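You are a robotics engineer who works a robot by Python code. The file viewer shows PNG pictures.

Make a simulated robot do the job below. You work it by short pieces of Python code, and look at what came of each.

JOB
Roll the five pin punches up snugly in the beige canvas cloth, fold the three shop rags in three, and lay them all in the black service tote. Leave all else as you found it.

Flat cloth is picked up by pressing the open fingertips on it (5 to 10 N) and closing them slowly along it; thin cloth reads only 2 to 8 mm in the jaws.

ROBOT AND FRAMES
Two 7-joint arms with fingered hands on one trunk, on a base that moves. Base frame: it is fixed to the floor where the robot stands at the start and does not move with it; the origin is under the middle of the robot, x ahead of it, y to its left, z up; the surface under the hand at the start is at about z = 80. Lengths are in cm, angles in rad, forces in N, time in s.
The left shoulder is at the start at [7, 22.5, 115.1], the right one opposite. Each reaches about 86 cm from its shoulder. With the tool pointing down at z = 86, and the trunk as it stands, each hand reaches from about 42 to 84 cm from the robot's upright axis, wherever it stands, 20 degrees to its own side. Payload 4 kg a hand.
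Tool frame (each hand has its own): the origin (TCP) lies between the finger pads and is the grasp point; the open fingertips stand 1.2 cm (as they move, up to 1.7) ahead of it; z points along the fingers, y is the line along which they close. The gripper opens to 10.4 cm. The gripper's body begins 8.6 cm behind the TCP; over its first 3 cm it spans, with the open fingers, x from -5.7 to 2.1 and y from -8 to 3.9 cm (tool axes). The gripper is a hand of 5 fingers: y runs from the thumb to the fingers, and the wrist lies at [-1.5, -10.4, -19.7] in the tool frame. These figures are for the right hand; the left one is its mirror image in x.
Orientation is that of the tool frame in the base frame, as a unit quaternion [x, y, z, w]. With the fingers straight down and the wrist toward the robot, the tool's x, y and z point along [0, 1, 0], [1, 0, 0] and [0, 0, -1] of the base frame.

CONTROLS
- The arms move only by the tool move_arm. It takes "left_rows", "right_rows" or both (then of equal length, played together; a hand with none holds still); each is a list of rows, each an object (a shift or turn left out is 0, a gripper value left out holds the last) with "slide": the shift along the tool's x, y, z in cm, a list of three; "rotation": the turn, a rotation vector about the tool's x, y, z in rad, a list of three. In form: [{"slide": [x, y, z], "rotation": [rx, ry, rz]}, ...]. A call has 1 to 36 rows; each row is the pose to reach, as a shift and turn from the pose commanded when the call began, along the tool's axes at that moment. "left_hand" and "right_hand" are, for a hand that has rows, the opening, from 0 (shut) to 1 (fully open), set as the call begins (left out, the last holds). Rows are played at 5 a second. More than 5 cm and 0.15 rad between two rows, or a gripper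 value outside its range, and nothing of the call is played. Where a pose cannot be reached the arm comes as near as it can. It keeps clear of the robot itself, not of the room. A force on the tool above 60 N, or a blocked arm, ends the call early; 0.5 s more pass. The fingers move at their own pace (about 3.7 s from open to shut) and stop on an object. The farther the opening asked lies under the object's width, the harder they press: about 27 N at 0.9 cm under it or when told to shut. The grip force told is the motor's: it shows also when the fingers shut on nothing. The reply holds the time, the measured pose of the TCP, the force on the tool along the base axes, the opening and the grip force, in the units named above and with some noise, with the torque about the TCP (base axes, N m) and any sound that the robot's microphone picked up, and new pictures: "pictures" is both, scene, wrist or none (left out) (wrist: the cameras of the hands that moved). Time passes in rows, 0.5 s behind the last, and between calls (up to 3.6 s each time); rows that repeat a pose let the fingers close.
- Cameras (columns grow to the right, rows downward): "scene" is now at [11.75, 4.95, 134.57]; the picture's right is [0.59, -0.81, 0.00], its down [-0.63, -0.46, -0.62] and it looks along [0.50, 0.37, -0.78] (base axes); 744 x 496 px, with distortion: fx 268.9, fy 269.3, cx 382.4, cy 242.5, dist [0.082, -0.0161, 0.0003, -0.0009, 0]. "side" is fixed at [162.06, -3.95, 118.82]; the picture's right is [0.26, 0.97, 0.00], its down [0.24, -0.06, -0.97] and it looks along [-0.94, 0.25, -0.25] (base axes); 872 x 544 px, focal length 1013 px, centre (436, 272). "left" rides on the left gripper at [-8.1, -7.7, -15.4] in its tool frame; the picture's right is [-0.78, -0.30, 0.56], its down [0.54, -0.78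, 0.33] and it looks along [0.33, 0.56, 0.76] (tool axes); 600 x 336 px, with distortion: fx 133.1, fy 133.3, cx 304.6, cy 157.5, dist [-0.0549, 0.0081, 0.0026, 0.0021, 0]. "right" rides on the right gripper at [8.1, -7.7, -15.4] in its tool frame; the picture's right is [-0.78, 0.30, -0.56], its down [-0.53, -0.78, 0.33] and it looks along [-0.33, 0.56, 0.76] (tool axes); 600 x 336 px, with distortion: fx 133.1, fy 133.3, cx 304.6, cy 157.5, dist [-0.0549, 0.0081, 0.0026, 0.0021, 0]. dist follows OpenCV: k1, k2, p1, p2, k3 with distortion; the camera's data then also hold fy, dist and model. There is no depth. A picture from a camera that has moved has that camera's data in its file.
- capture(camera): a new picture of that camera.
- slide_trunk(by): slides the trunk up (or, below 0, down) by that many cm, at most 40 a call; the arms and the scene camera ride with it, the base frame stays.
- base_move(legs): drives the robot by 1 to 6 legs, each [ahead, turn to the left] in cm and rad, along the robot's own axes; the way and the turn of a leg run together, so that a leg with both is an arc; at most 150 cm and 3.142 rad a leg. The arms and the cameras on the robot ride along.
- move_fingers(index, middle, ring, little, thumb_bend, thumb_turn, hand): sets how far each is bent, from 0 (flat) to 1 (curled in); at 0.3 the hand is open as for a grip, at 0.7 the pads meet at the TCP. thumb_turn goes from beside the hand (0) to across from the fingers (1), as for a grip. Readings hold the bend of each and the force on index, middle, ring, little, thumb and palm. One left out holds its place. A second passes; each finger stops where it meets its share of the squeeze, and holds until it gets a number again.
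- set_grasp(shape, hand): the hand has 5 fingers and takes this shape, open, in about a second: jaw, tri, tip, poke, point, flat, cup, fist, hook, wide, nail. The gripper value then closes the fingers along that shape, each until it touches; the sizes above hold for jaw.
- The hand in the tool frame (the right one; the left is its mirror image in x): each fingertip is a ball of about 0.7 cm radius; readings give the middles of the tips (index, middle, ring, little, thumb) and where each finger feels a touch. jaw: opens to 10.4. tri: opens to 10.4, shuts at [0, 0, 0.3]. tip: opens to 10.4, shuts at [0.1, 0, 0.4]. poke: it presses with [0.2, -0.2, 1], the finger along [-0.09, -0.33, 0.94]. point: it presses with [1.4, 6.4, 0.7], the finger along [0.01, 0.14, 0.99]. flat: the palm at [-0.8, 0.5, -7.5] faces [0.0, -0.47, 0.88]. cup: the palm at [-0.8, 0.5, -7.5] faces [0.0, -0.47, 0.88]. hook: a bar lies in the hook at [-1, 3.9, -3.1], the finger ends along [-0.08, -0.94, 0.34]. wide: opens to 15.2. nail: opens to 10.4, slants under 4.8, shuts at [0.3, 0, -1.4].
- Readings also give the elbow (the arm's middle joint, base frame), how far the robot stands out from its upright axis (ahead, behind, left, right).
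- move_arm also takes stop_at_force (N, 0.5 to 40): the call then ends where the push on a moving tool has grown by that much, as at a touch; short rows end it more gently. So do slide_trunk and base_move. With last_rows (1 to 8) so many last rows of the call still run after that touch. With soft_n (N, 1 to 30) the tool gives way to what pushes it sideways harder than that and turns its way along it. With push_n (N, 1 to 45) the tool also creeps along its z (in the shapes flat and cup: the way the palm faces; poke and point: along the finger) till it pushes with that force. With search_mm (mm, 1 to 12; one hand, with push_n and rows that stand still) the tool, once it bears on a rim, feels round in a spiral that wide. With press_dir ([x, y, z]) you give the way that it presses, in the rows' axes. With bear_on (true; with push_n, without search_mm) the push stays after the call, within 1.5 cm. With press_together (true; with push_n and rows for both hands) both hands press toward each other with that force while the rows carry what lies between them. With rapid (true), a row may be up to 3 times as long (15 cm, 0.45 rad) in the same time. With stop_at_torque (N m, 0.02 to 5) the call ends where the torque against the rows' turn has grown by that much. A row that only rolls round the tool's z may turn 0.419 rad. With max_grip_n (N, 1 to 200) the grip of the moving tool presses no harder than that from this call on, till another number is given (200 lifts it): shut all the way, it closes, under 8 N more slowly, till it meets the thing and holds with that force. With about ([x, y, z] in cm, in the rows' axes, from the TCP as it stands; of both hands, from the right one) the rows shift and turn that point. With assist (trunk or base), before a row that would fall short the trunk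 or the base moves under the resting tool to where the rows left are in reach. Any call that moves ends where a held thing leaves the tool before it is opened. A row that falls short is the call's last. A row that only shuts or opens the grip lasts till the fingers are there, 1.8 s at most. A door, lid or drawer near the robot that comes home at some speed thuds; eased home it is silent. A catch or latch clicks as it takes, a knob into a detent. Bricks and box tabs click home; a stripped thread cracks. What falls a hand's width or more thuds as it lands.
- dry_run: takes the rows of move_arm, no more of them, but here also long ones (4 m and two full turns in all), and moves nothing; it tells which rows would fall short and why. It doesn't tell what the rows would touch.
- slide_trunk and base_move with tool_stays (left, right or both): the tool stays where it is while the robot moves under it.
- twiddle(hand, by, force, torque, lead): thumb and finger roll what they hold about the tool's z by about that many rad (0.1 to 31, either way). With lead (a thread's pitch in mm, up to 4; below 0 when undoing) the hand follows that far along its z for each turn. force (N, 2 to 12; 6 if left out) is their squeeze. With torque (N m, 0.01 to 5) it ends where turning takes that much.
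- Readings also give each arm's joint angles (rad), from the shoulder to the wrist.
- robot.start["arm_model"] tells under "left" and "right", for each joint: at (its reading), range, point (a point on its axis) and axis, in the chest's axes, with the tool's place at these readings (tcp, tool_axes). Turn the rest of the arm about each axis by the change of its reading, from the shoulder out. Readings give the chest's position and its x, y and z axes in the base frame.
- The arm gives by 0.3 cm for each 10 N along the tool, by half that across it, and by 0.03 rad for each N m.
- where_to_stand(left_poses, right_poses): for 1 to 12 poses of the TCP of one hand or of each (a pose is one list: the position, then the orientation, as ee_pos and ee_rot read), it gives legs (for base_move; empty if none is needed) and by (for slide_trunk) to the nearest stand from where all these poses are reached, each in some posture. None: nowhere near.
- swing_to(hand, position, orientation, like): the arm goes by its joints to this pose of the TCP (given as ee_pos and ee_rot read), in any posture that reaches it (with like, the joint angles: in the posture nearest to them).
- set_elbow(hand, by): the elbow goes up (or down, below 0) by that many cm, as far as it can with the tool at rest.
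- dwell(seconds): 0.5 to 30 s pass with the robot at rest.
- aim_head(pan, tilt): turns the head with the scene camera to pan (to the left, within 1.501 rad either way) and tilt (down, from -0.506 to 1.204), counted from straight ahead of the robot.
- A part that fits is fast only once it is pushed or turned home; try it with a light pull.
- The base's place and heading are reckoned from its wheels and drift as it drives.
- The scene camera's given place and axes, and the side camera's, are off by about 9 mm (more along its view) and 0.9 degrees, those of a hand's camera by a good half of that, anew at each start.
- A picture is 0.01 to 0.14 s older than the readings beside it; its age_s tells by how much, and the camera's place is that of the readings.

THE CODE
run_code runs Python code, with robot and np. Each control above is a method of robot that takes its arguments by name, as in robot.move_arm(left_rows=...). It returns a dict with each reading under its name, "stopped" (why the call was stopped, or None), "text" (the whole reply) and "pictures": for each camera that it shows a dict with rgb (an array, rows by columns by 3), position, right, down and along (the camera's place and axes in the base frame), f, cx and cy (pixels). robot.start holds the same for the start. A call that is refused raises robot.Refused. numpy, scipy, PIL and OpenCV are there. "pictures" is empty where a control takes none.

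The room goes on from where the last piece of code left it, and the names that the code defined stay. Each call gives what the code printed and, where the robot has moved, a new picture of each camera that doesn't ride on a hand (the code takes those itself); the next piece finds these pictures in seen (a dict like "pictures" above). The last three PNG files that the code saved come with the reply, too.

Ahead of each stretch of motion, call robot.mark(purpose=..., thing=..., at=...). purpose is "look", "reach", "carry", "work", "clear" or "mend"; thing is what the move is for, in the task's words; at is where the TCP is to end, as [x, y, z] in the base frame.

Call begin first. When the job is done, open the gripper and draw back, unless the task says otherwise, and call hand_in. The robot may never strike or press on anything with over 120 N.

Request:
begin()

```text
The code runs in /workdir/runs/start0.
time_s: 0.0
left_ee_pos: [34.09, 50.7, 93.67]
left_ee_rot: [0.707, 0.708, -0.001, 0.0]
left_wrist_force: [0.0, 0.0, 0.0]
left_wrist_torque: [0.0, 0.0, 0.0]
left_gripper_width: 10.35
left_finger_force: 0.1
left_shape: jaw
left_bend: [0.3, 0.3, 0.3, 0.3, 0.3, 0.97]
left_finger forces: [0.1, 0.1, 0.0, 0.1, 0.0, 0.0]
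left_fingertips: [[-0.67, 5.85, 0.31], [1.11, 5.94, 0.34], [2.82, 5.97, 0.02], [4.24, 5.73, -1.84], [0.04, -5.95, 0.23]]
left_joint angles: [-0.003, 0.586, 0.96, 2.147, 0.937, -1.957, -0.295]
left_elbow: [8.1, 42.1, 88.5]
right_ee_pos: [50.8, 3.21, 102.73]
right_ee_rot: [0.707, 0.707, 0.0, -0.003]
right_wrist_force: [0.0, 0.0, 0.0]
right_wrist_torque: [0.0, 0.0, 0.0]
right_gripper_width: 10.38
right_finger_force: 0.0
right_shape: jaw
right_bend: [0.3, 0.3, 0.3, 0.3, 0.3, 0.97]
right_finger forces: [0.0, 0.0, 0.1, 0.1, 0.0, 0.0]
right_fingertips: [[0.6, 5.78, 0.32], [-1.12, 5.93, 0.45], [-2.8, 5.86, 0.0], [-4.25, 5.72, -2.0], [-0.09, -5.98, 0.13]]
right_joint angles: [1.651, 0.26, -1.424, 1.845, -2.098, 1.695, -1.63]
right_elbow: [39.3, -29.1, 118.0]
trunk travel left (down, up): [-64.6, 29.4]
robot x, y, heading: [0.32, 0.04, 0.0]
stands out: [58.0, 27.0, 57.0, 35.0]
chest position: [0.02, 0.02, 115.09]
chest axes: [[1.0, 0.0, -0.0001], [0.0, 1.0, -0.0002], [0.0001, 0.0002, 1.0]]
head pan, tilt: [0.632, 0.902]
at 0 s; pictures: scene, side
```

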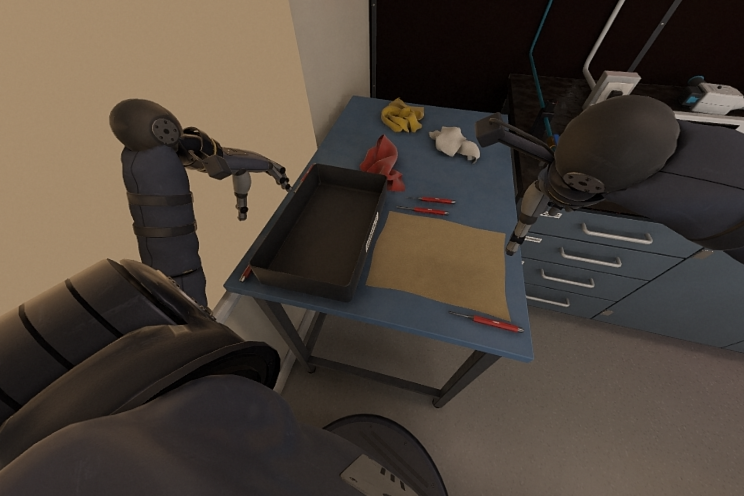

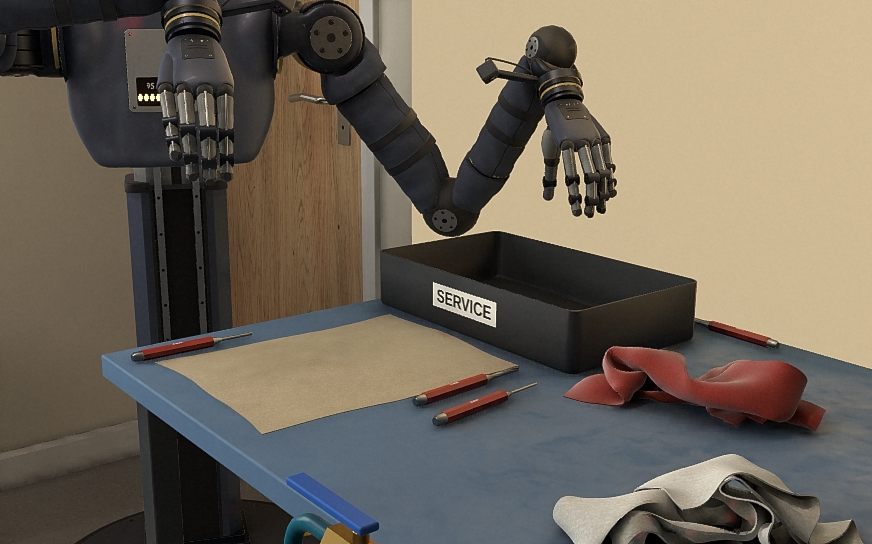

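```python
import numpy as np, cv2, os, json
from PIL import Image
print(robot.start.keys())
for k,v in robot.start['pictures'].items():
    print(k, {a:(b if a!='rgb' else b.shape) for a,b in v.items()})
print(robot.start['arm_model'])
print(os.listdir('.'))
P0=robot.start['pictures']
def up(img,box,s,name):
    x0,y0,x1,y1=box
    im=Image.fromarray(img[y0:y1,x0:x1]).resize(((x1-x0)*s,(y1-y0)*s),Image.BICUBIC)
    im.save(name)
up(P0['scene']['rgb'],(200,70,560,380),4,'a.png')
l=robot.capture(camera='left'); r=robot.capture(camera='right')
print(l.keys())
up(l['pictures']['left']['rgb'],(0,0,600,336),2,'b.png')
up(r['pictures']['right']['rgb'],(0,0,600,336),2,'c.png')
```

```text
dict_keys(['stopped', 'text', 'time_s', 'left_ee_pos', 'left_ee_rot', 'left_wrist_force', 'left_wrist_torque', 'left_gripper_width', 'left_finger_force', 'left_shape', 'left_bend', 'left_finger forces', 'left_fingertips', 'left_joint angles', 'left_elbow', 'right_ee_pos', 'right_ee_rot', 'right_wrist_force', 'right_wrist_torque', 'right_gripper_width', 'right_finger_force', 'right_shape', 'right_bend', 'right_finger forces', 'right_fingertips', 'right_joint angles', 'right_elbow', 'trunk travel left (down, up)', 'robot x, y, heading', 'stands out', 'chest position', 'chest axes', 'head pan, tilt', 'pictures', 'arm_model'])
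scene {'position': array([ 11.75,   4.95, 134.57]), 'right': array([ 5.903e-01, -8.072e-01,  1.000e-04]), 'down': array([-0.6335, -0.4634, -0.6196]), 'along': array([ 0.5002,  0.3657, -0.7849]), 'f': 268.9, 'cx': 382.4, 'cy': 242.5, 'fy': 269.3, 'dist': array([ 0.082 , -0.0161,  0.0003, -0.0009,  0.    ]), 'model': 'radial', 'age_s': 0.13, 'rgb': (496, 744, 3)}
right {'position': array([ 43.19,  11.28, 118.18]), 'right': array([ 0.297 , -0.7774,  0.5545]), 'down': array([-0.7777, -0.5338, -0.3318]), 'along': array([ 0.554 , -0.3328, -0.7631]), 'f': 133.1, 'cx': 304.6, 'cy': 157.5, 'fy': 133.3, 'dist': array([-0.0549,  0.0081,  0.0026,  0.0021,  0.    ]), 'model': 'radial', 'age_s': 0.113, 'rgb': (336, 600, 3)}
left {'position': array([ 26.4 ,  42.59, 109.11]), 'right': array([-0.2958, -0.7775, -0.555 ]), 'down': array([-0.7773,  0.5336, -0.3332]), 'along': array([ 0.5552,  0.3328, -0.7622]), 'f': 133.1, 'cx': 304.6, 'cy': 157.5, 'fy': 133.3, 'dist': array([-0.0549,  0.0081,  0.0026,  0.0021,  0.    ]), 'model': 'radial', 'age_s': 0.137, 'rgb': (336, 600, 3)}
side {'position': array([162.06,  -3.95, 118.82]), 'right': array([0.2599, 0.9656, 0.    ]), 'down': array([ 0.2395, -0.0645, -0.9687]), 'along': array([-0.9355,  0.2518, -0.2481]), 'f': 1012.7, 'cx': 436.0, 'cy': 272.0, 'age_s': 0.113, 'rgb': (544, 872, 3)}
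{'left': {'at': [-0.00332, 0.58661, 0.96045, 2.14745, 0.93794, -1.95564, -0.29461], 'range': [[-1.15192, 2.96706], [-0.40143, 2.56563], [-2.56563, 2.56563], [0.03491, 2.51327], [-2.86234, 2.86234], [-2.00713, 2.00713], [-3.00197, 3.00197]], 'point': [[6.98, 15.48, 0.01], [6.98, 22.48, 0.01], [6.96, 27.96, -8.23], [8.05, 42.12, -26.56], [13.46, 46.47, -19.21], [23.65, 52.16, -1.65], [26.95, 52.16, -6.05]], 'axis': [[0.0, -1.0, -0.0002], [1.0, 0.0, -0.0032], [0.0026, -0.5537, 0.8327], [0.8184, -0.4773, -0.32], [-0.4832, -0.2701, -0.8328], [0.2332, -0.9566, 0.175], [-0.6007, -0.0002, 0.7994]], 'slides': [False, False, False, False, False, False, False], 'tcp': [34.07, 50.66, -21.39], 'tool_axes': [[-0.0011, 1.0, -0.0005], [1.0, 0.0011, -0.0014], [-0.0014, -0.0005, -1.0]]}, 'right': {'at': [1.65073, 0.26075, -1.42489, 1.84551, -2.09876, 1.69524, -1.62979], 'range': [[-1.15192, 2.96706], [-0.40143, 2.56563], [-2.56563, 2.56563], [0.03491, 2.51327], [-2.86234, 2.86234], [-2.00713, 2.00713], [-3.00197, 3.00197]], 'point': [[6.98, -15.52, 0.0], [6.98, -22.52, 0.0], [16.52, -25.07, 0.77], [39.25, -29.12, 2.88], [40.96, -19.27, 4.49], [40.38, 1.59, 7.41], [43.68, 1.61, 3.01]], 'axis': [[0.0, -1.0, -0.0002], [0.08, 0.0002, -0.9968], [0.9631, -0.2579, 0.0772], [-0.1165, -0.1406, 0.9832], [-0.0276, 0.99, 0.1383], [-0.7989, 0.0613, -0.5983], [0.5995, 0.0032, -0.8003]], 'slides': [False, False, False, False, False, False, False], 'tcp': [50.77, 3.17, -12.34], 'tool_axes': [[-0.0001, 1.0, 0.0039], [1.0, 0.0001, -0.0028], [-0.0028, 0.0039, -1.0]]}}
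['now.json', '.link', '.new', '.mark', '.shown', 'printed.txt', 'pics']
dict_keys(['stopped', 'text', 'taken', 'pictures'])
at 0 s; pictures: a.png, b.png, c.png
```

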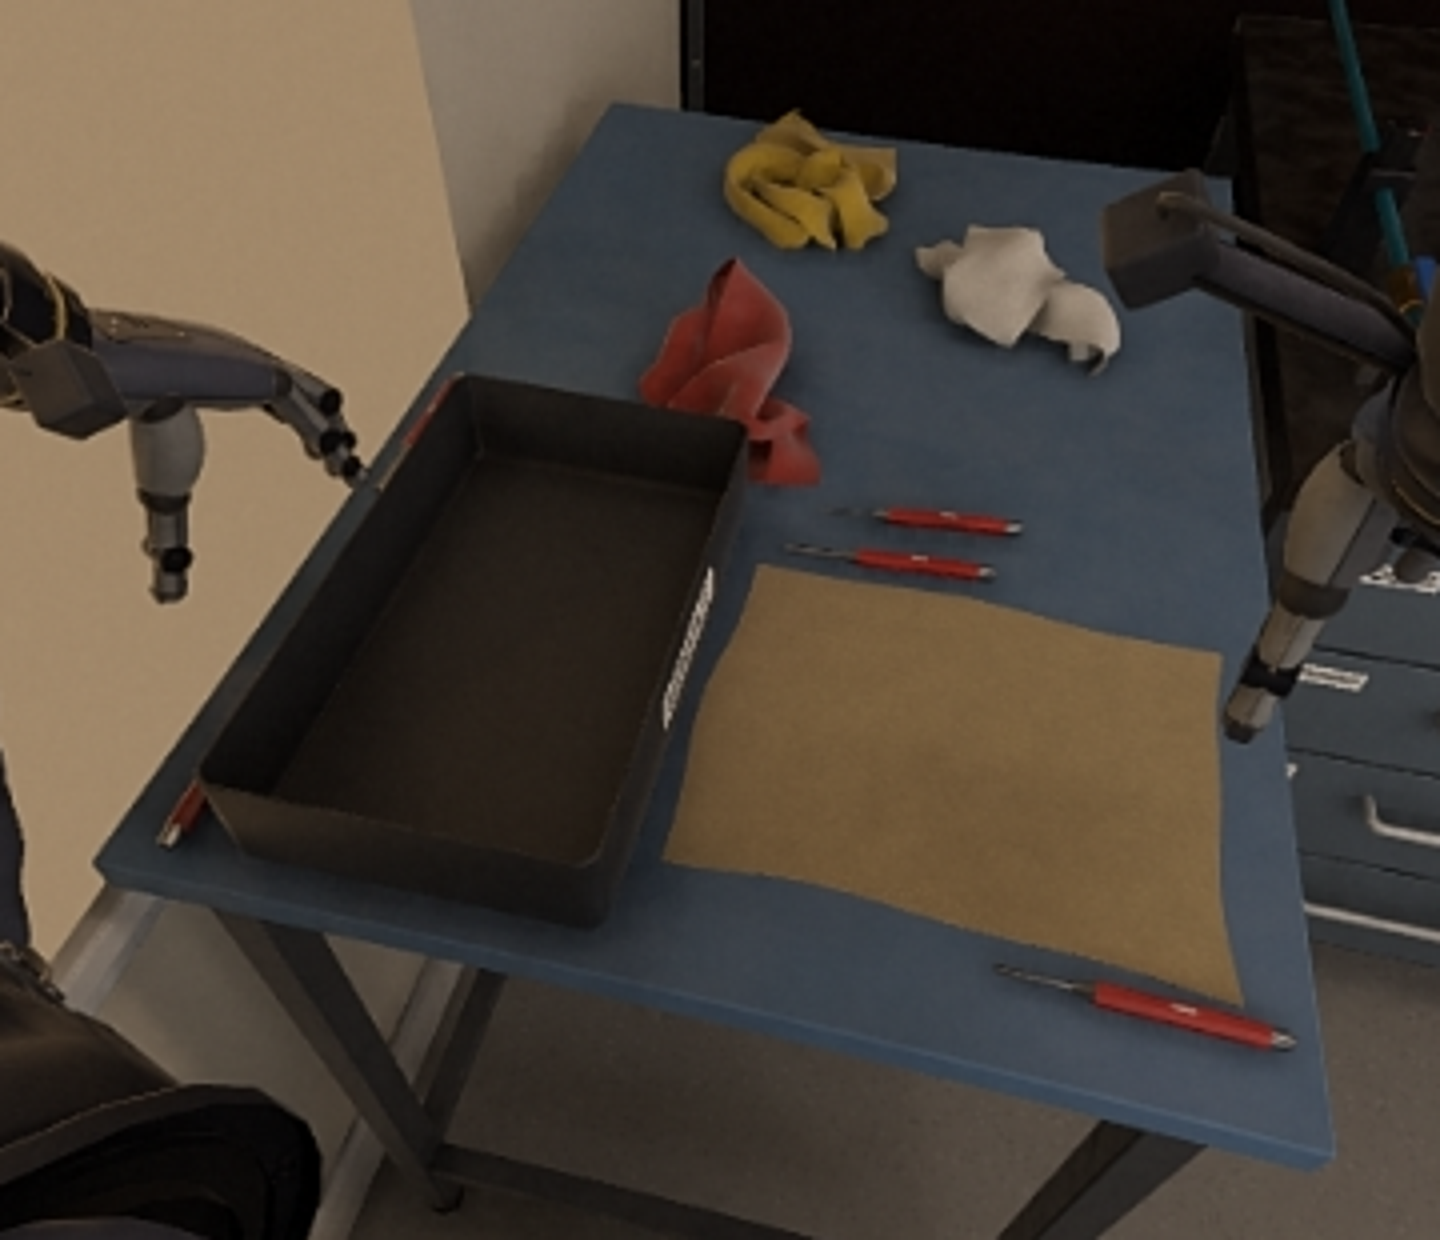

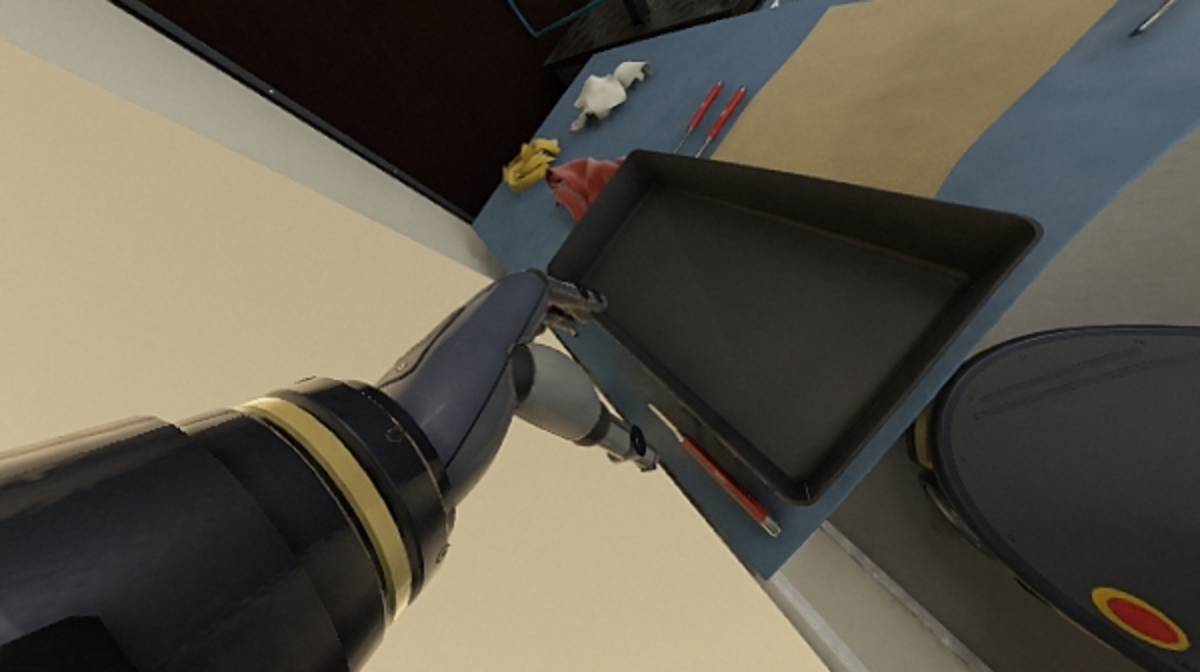

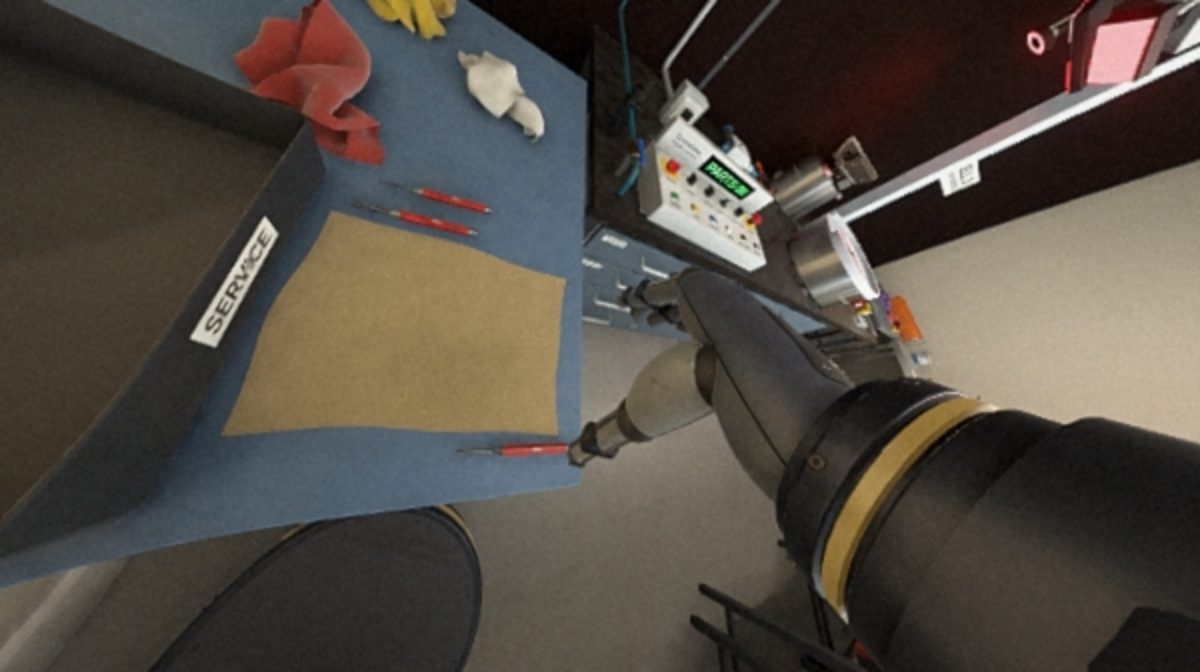

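```python
from scipy.spatial.transform import Rotation as R
def camK(c):
    return np.array([[c['f'],0,c['cx']],[0,c.get('fy',c['f']),c['cy']],[0,0,1.]]), np.array(c.get('dist',np.zeros(5)),float)
def camR(c): return np.array([c['right'],c['down'],c['along']],float)
def proj(c,P):
    P=np.atleast_2d(np.array(P,float)); K,d=camK(c)
    Q=(P-np.array(c['position']))@camR(c).T
    z=Q[:,2]; x=Q[:,0]/z; y=Q[:,1]/z; r2=x*x+y*y
    k=1+d[0]*r2+d[1]*r2**2+d[4]*r2**3
    xd=x*k+2*d[2]*x*y+d[3]*(r2+2*x*x); yd=y*k+d[2]*(r2+2*y*y)+2*d[3]*x*y
    uv=np.stack([K[0,0]*xd+K[0,2],K[1,1]*yd+K[1,2]],1)
    bad=(z<=0)|(r2>(3.2 if d[0]>0 else 12))
    uv[bad]=-1e4
    return uv
def ray(c,uv):
    K,d=camK(c)
    p=cv2.undistortPointsIter(np.array(uv,float).reshape(-1,1,2),K,d,None,None,(cv2.TERM_CRITERIA_COUNT|cv2.TERM_CRITERIA_EPS,200,1e-10)).reshape(-1,2)
    v=np.c_[p,np.ones(len(p))]@camR(c)
    return v/np.linalg.norm(v,axis=1,keepdims=True)
def onz(c,uv,z=80.):
    v=ray(c,uv); o=np.array(c['position'],float)
    return o+v*((z-o[2])/v[:,2])[:,None]
def tri(obs):
    A=np.zeros((3,3));b=np.zeros(3);L=[]
    for c,uv in obs:
        v=ray(c,[uv])[0];o=np.array(c['position'],float);M=np.eye(3)-np.outer(v,v);A+=M;b+=M@o;L.append((M,o))
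    p=np.linalg.solve(A,b)
    return p,[round(float(np.linalg.norm(M@(p-o))),2) for M,o in L]
def ortho(c,xr=(20,125),yr=(-15,75),z=80.,s=10,grid=10,gain=1.4,name=None):
    xs=np.arange(xr[1],xr[0],-1/s); ys=np.arange(yr[1],yr[0],-1/s)
    X,Y=np.meshgrid(xs,ys,indexing='ij')
    uv=proj(c,np.c_[X.ravel(),Y.ravel(),np.full(X.size,z)]).astype(np.float32)
    im=cv2.remap(c['rgb'],uv[:,0].reshape(X.shape),uv[:,1].reshape(X.shape),cv2.INTER_CUBIC)
    im=np.clip(im.astype(float)*gain,0,255).astype(np.uint8).copy()
    if grid:
        ov=im.copy()
        for x in range(int(np.ceil(xr[0]/grid))*grid,int(xr[1])+1,grid):
            r=int(round((xr[1]-x)*s)); cv2.line(ov,(0,r),(im.shape[1],r),(255,255,255),1); cv2.putText(im,str(x),(2,r-2),0,0.45,(0,255,255),1); cv2.putText(ov,str(x),(2,r-2),0,0.45,(0,255,255),1)
        for y in range(int(np.ceil(yr[0]/grid))*grid,int(yr[1])+1,grid):
            q=int(round((yr[1]-y)*s)); cv2.line(ov,(q,0),(q,im.shape[0]),(255,255,255),1); cv2.putText(im,str(y),(q+2,12),0,0.45,(0,255,255),1); cv2.putText(ov,str(y),(q+2,12),0,0.45,(0,255,255),1)
        im=cv2.addWeighted(im,0.75,ov,0.25,0)
    if name: Image.fromarray(im).save(name)
    return im
CL=l['pictures']['left']; CR=r['pictures']['right']
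ortho(P0['scene'],xr=(15,130),yr=(-15,85),name='a.png',gain=1.7)
ortho(P0['side'],xr=(15,130),yr=(-15,85),name='b.png')
a=ortho(CL,xr=(15,130),yr=(-15,85),s=8); b=ortho(CR,xr=(15,130),yr=(-15,85),s=8)
Image.fromarray(np.hstack([a,b])).save('c.png')
```

```text
at 0 s; pictures: a.png, b.png, c.png
```

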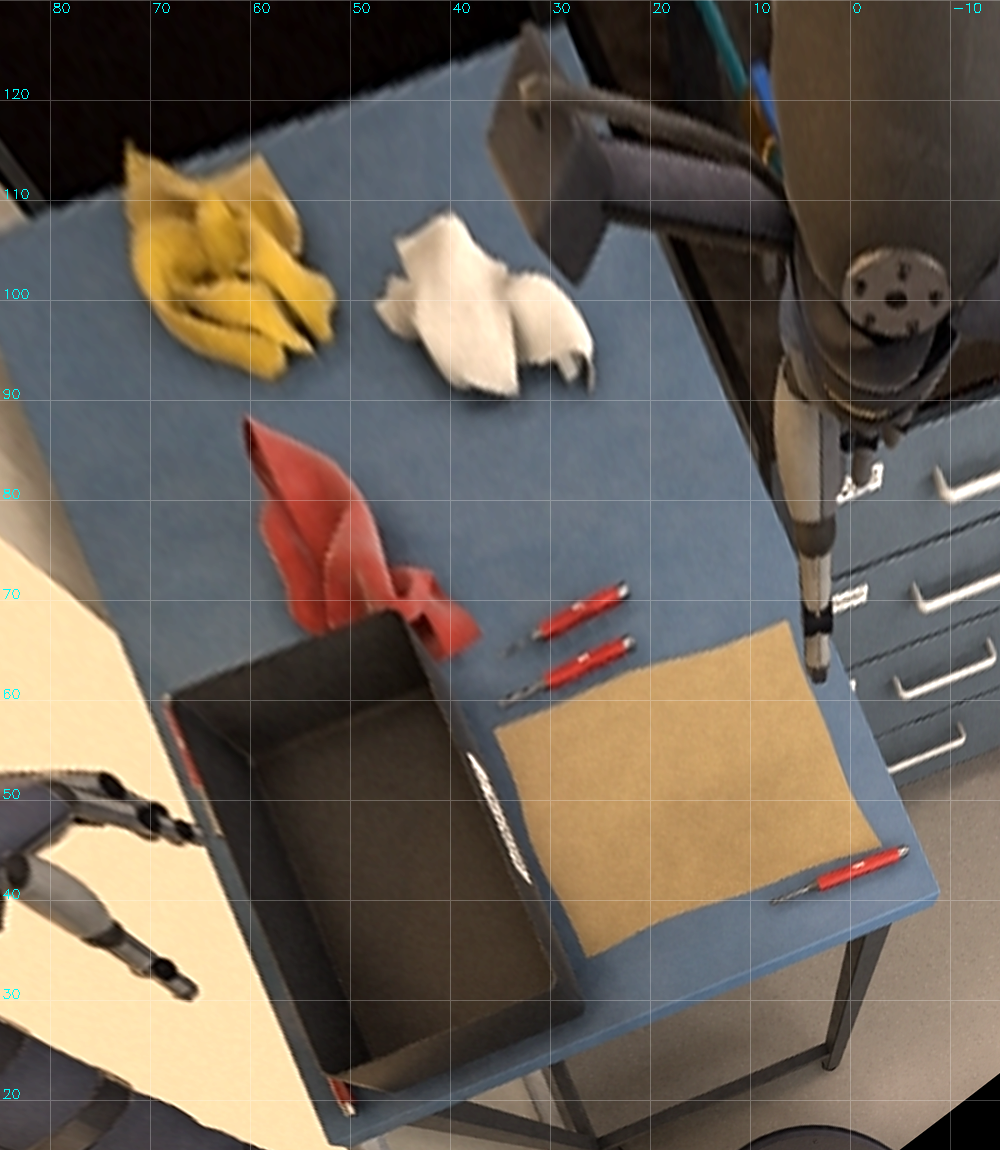

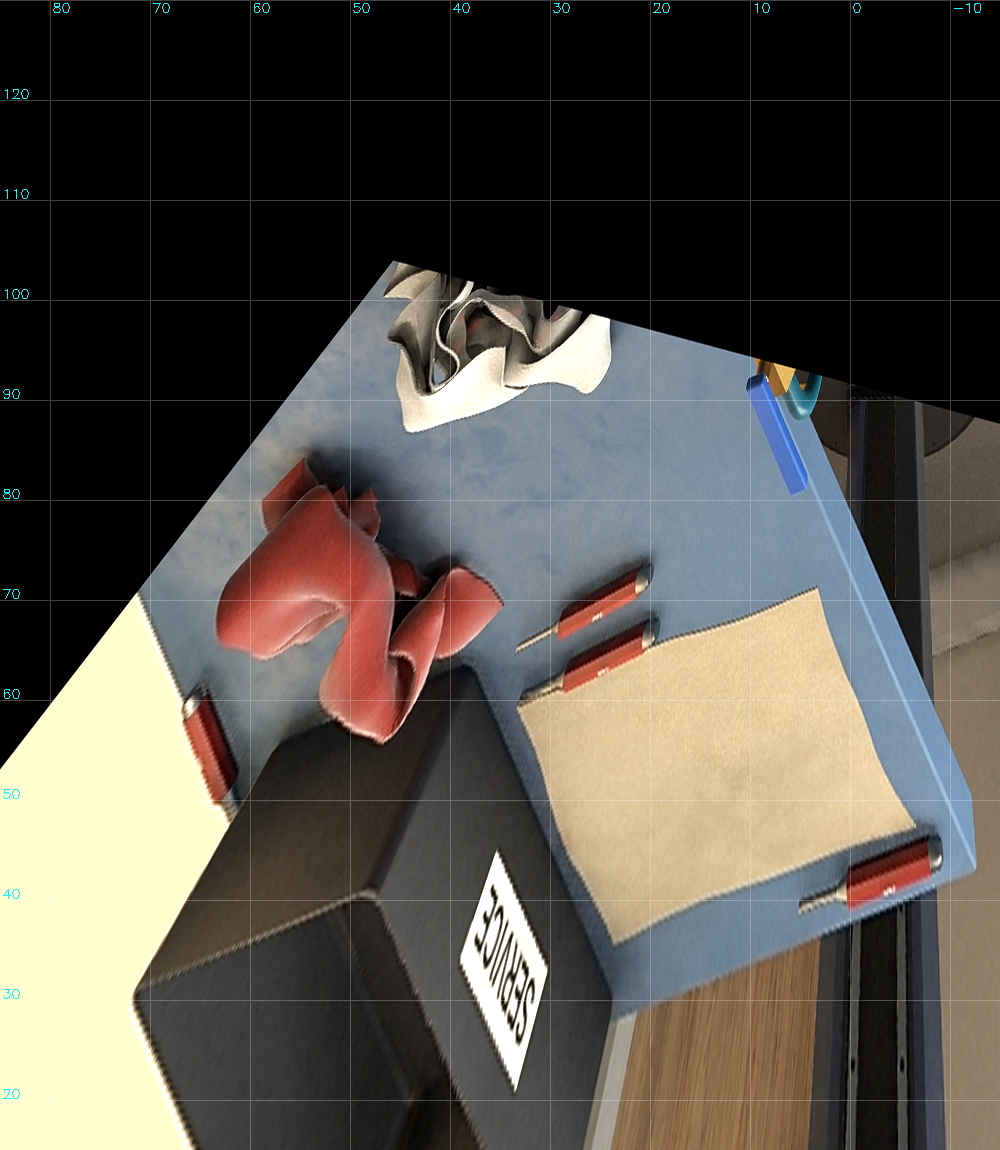

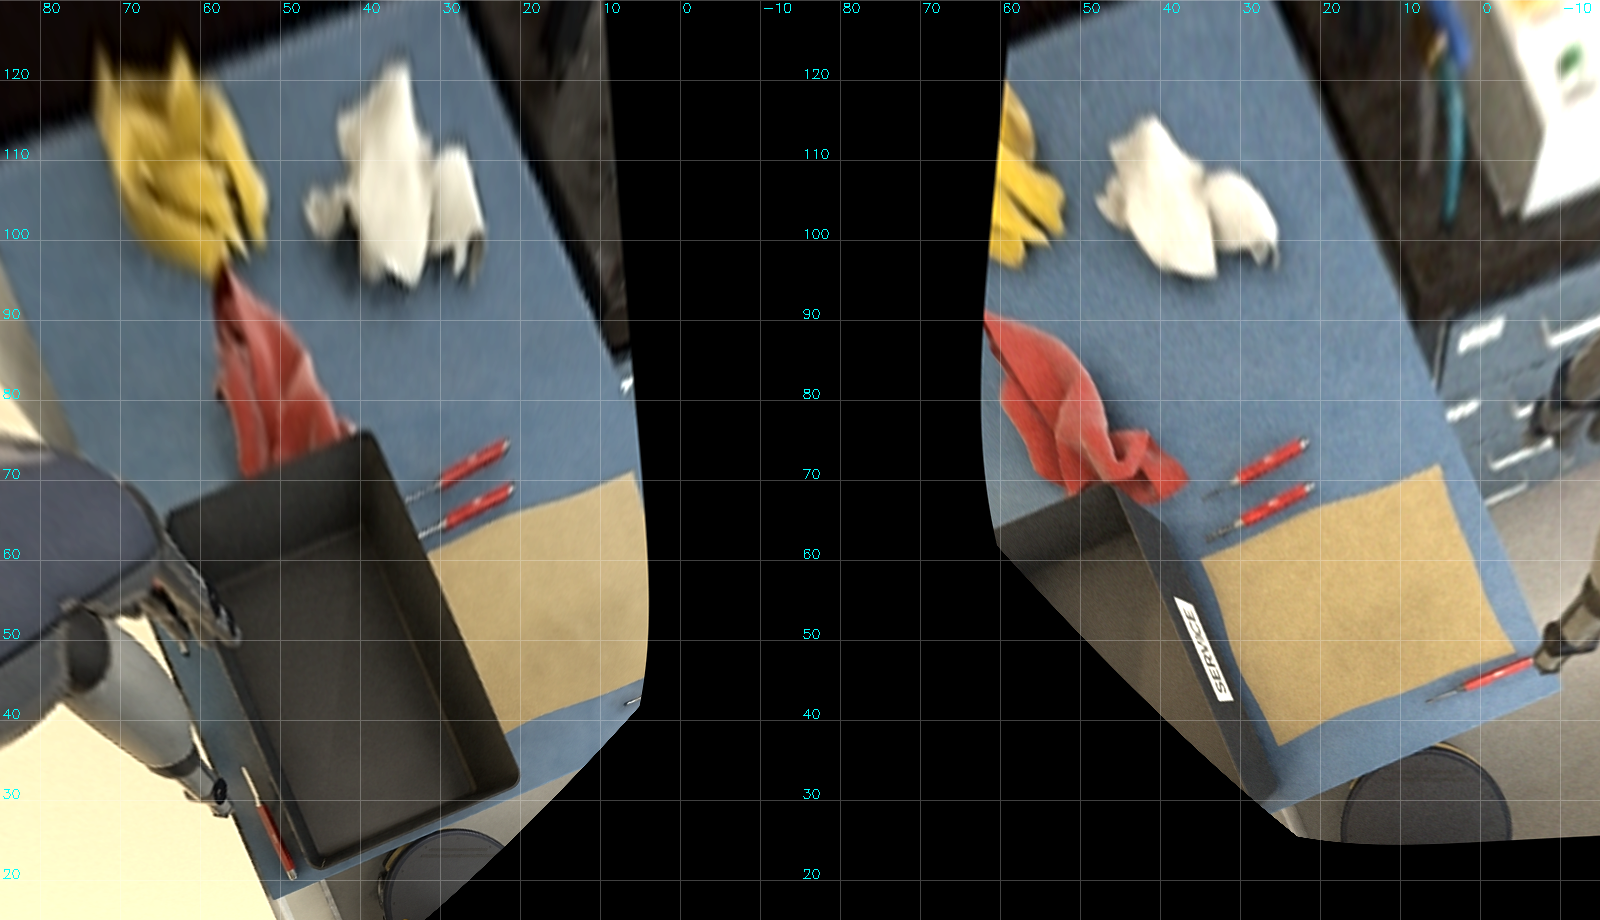

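```python
def zoom(c,box,s,name=None,gain=1.5,pts=None,step=10):
    x0,y0,x1,y1=box
    img=c['rgb'] if isinstance(c,dict) else c
    M=np.array([[s,0,-x0*s],[0,s,-y0*s]],float)
    im=cv2.warpAffine(img,M,(int((x1-x0)*s),int((y1-y0)*s)),flags=cv2.INTER_CUBIC)
    im=np.clip(im.astype(float)*gain,0,255).astype(np.uint8).copy()
    for x in range((x0//step+1)*step,x1,step):
        cv2.line(im,(int((x-x0)*s),0),(int((x-x0)*s),8),(0,255,255),1)
        if x%(2*step)==0: cv2.putText(im,str(x),(int((x-x0)*s)-12,20),0,0.4,(0,255,255),1)
    for y in range((y0//step+1)*step,y1,step):
        cv2.line(im,(0,int((y-y0)*s)),(8,int((y-y0)*s)),(0,255,255),1)
        if y%(2*step)==0: cv2.putText(im,str(y),(10,int((y-y0)*s)+4),0,0.4,(0,255,255),1)
    if pts is not None:
        for u,v in pts:
            cv2.drawMarker(im,(int(round((u-x0)*s)),int(round((v-y0)*s))),(0,255,0),cv2.MARKER_CROSS,9,1)
    if name: Image.fromarray(im).save(name)
    return im
def tipsW(st,h):
    Rm=R.from_quat(st[h+'_ee_rot']).as_matrix()
    return np.array(st[h+'_ee_pos'])+np.array(st[h+'_fingertips'])@Rm.T
S0=robot.start
T=np.vstack([tipsW(S0,'left'),tipsW(S0,'right')])
print(T)
zoom(P0['scene'],(210,140,550,370),4,'a.png',gain=1.8,pts=proj(P0['scene'],T))
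zoom(P0['side'],(90,130,660,450),2.5,'b.png',gain=1.2,pts=proj(P0['side'],T),step=20)
print(proj(P0['scene'],T)); print(proj(P0['side'],T))
print(proj(CL,T[:5]),proj(CR,T[5:]))
zoom(CR,(90,60,350,260),5,'c.png',gain=1.3,pts=proj(CR,T[5:]))
```

```text
[[ 39.94049813  50.03782556  93.35267256]
 [ 40.0279379   51.81790669  93.32003121]
 [ 40.05597115  53.52839826  93.63757288]
 [ 39.81659026  54.95068727  95.49590298]
 [ 28.13963045  50.73127066  93.44835979]
 [ 56.57859553   3.81140447 102.38802576]
 [ 56.72802707   2.09197293 102.25009324]
 [ 56.65992204   0.41007796 102.69325351]
 [ 56.52839673  -1.04839673 104.68765885]
 [ 44.8195014    3.1204986  102.62499504]]
[[296.95694947 185.30591637]
 [291.88257192 182.19575091]
 [286.48197128 178.17743909]
 [279.01177796 169.71538145]
 [251.62116472 213.15920953]
 [542.20187799 196.14107117]
 [552.86270715 200.24238601]
 [565.12367482 202.5082658 ]
 [582.22174071 197.25527491]
 [522.90290869 240.45188325]]
[[589.93167738 211.16015005]
 [602.61316328 210.86089736]
 [614.66857748 207.92052886]
 [624.34563184 193.35330875]
 [561.37575666 195.19456429]
 [243.34032968 176.77609849]
 [226.58134764 179.00885198]
 [209.60016752 175.29546218]
 [193.78730463 156.21441385]
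 [228.65271363 159.33493967]]
[[298.25233144 149.63082527]
 [290.28218962 155.10958316]
 [281.77723185 159.69096218]
 [268.26735266 161.77689152]
 [320.24436273 226.85754224]] [[310.81864062 150.30438036]
 [318.25573568 155.51817702]
 [327.04828759 160.21674349]
 [341.55771967 161.70197649]
 [289.43673574 227.65640348]]
at 0 s; pictures: a.png, b.png, c.png
```

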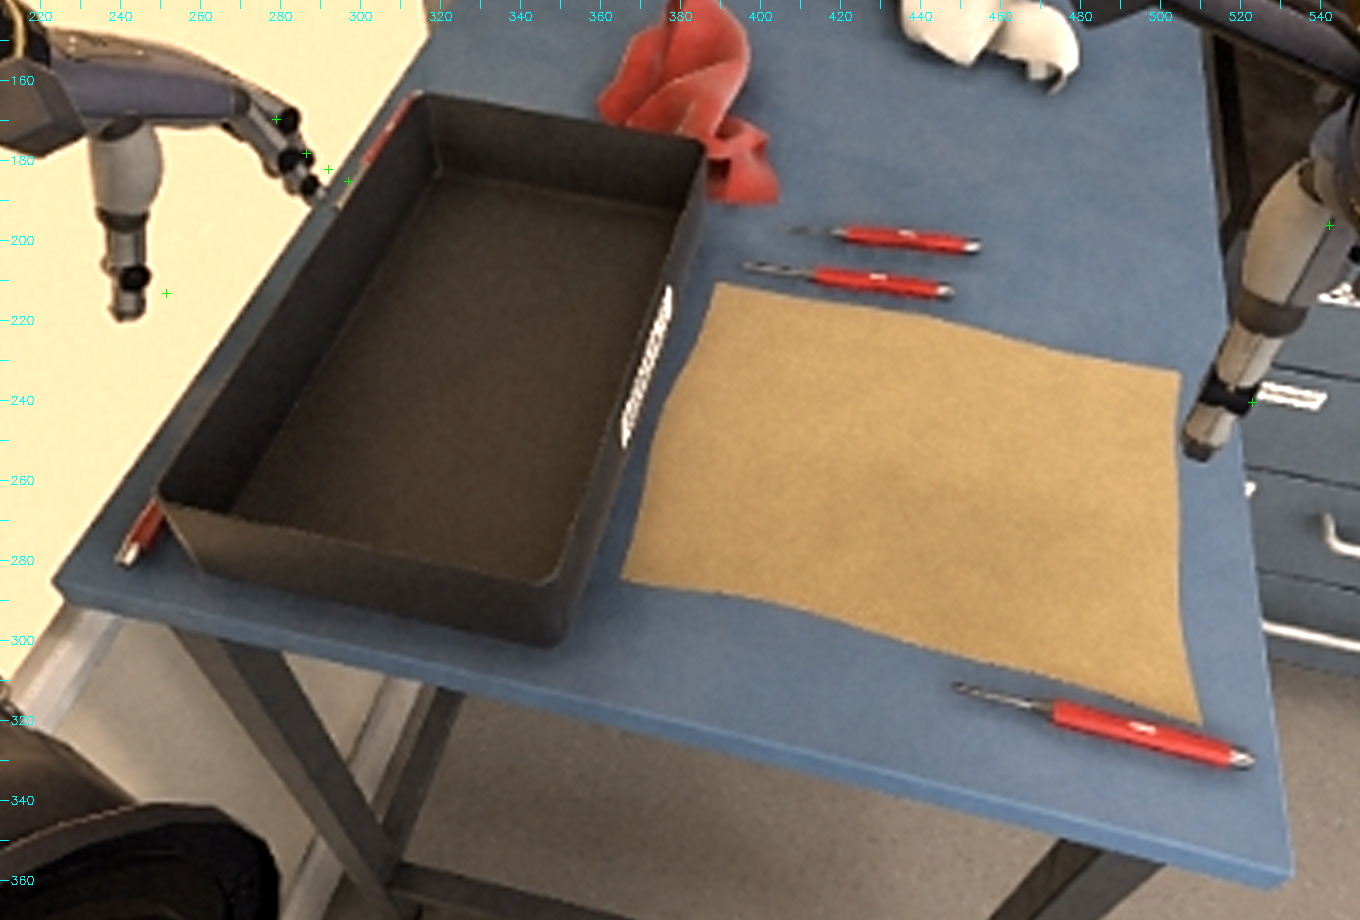

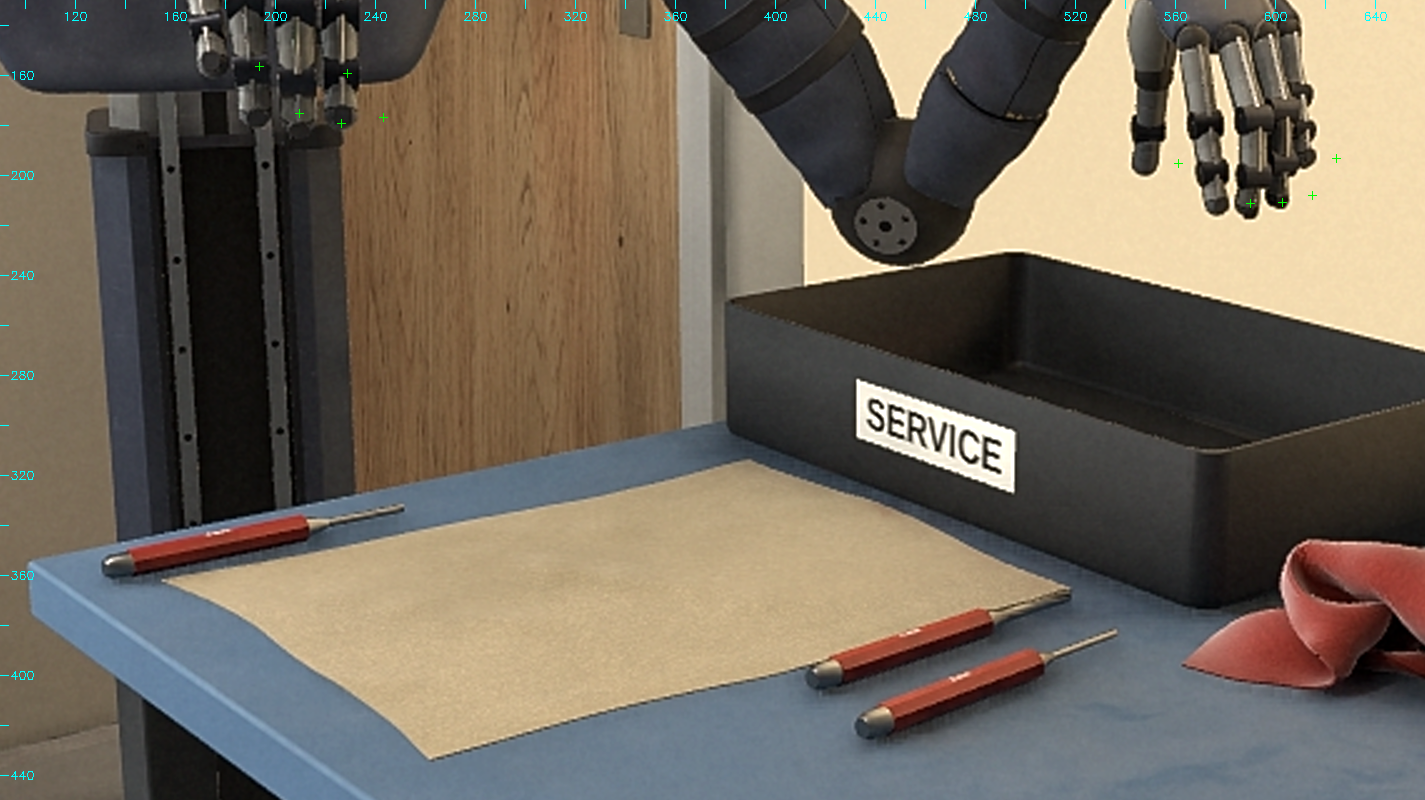

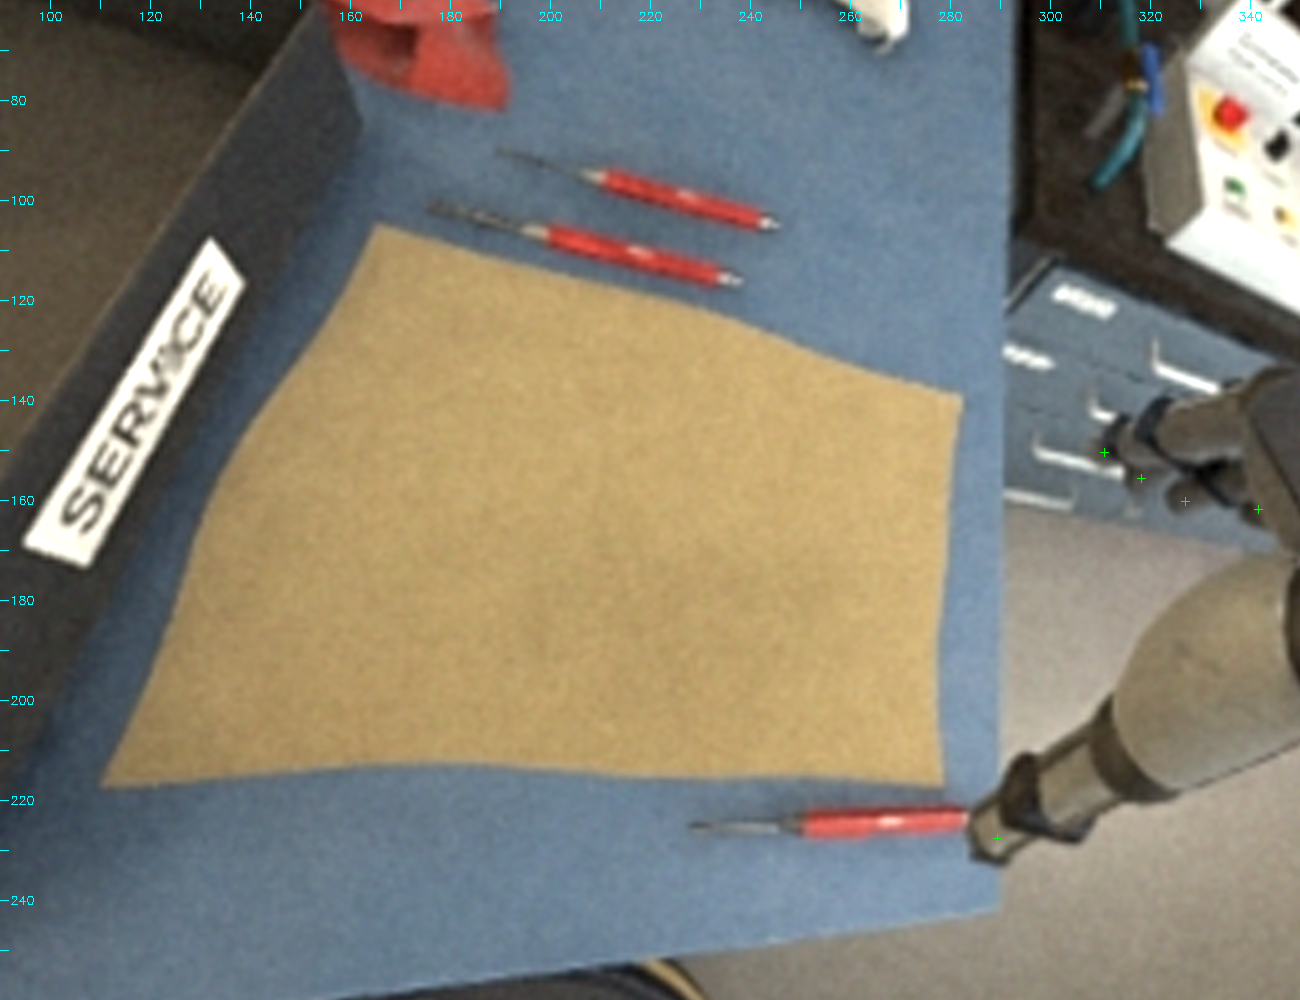

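```python
zoom(CL,(230,0,470,160),6,'a.png',gain=1.5,pts=proj(CL,T[:5]))
zoom(CL,(290,90,590,300),4.5,'b.png',gain=1.5,pts=proj(CL,T[:5]))
zoom(P0['side'],(540,260,872,544),4,'c.png',gain=1.2)
```

```text
at 0 s; pictures: a.png, b.png, c.png
```

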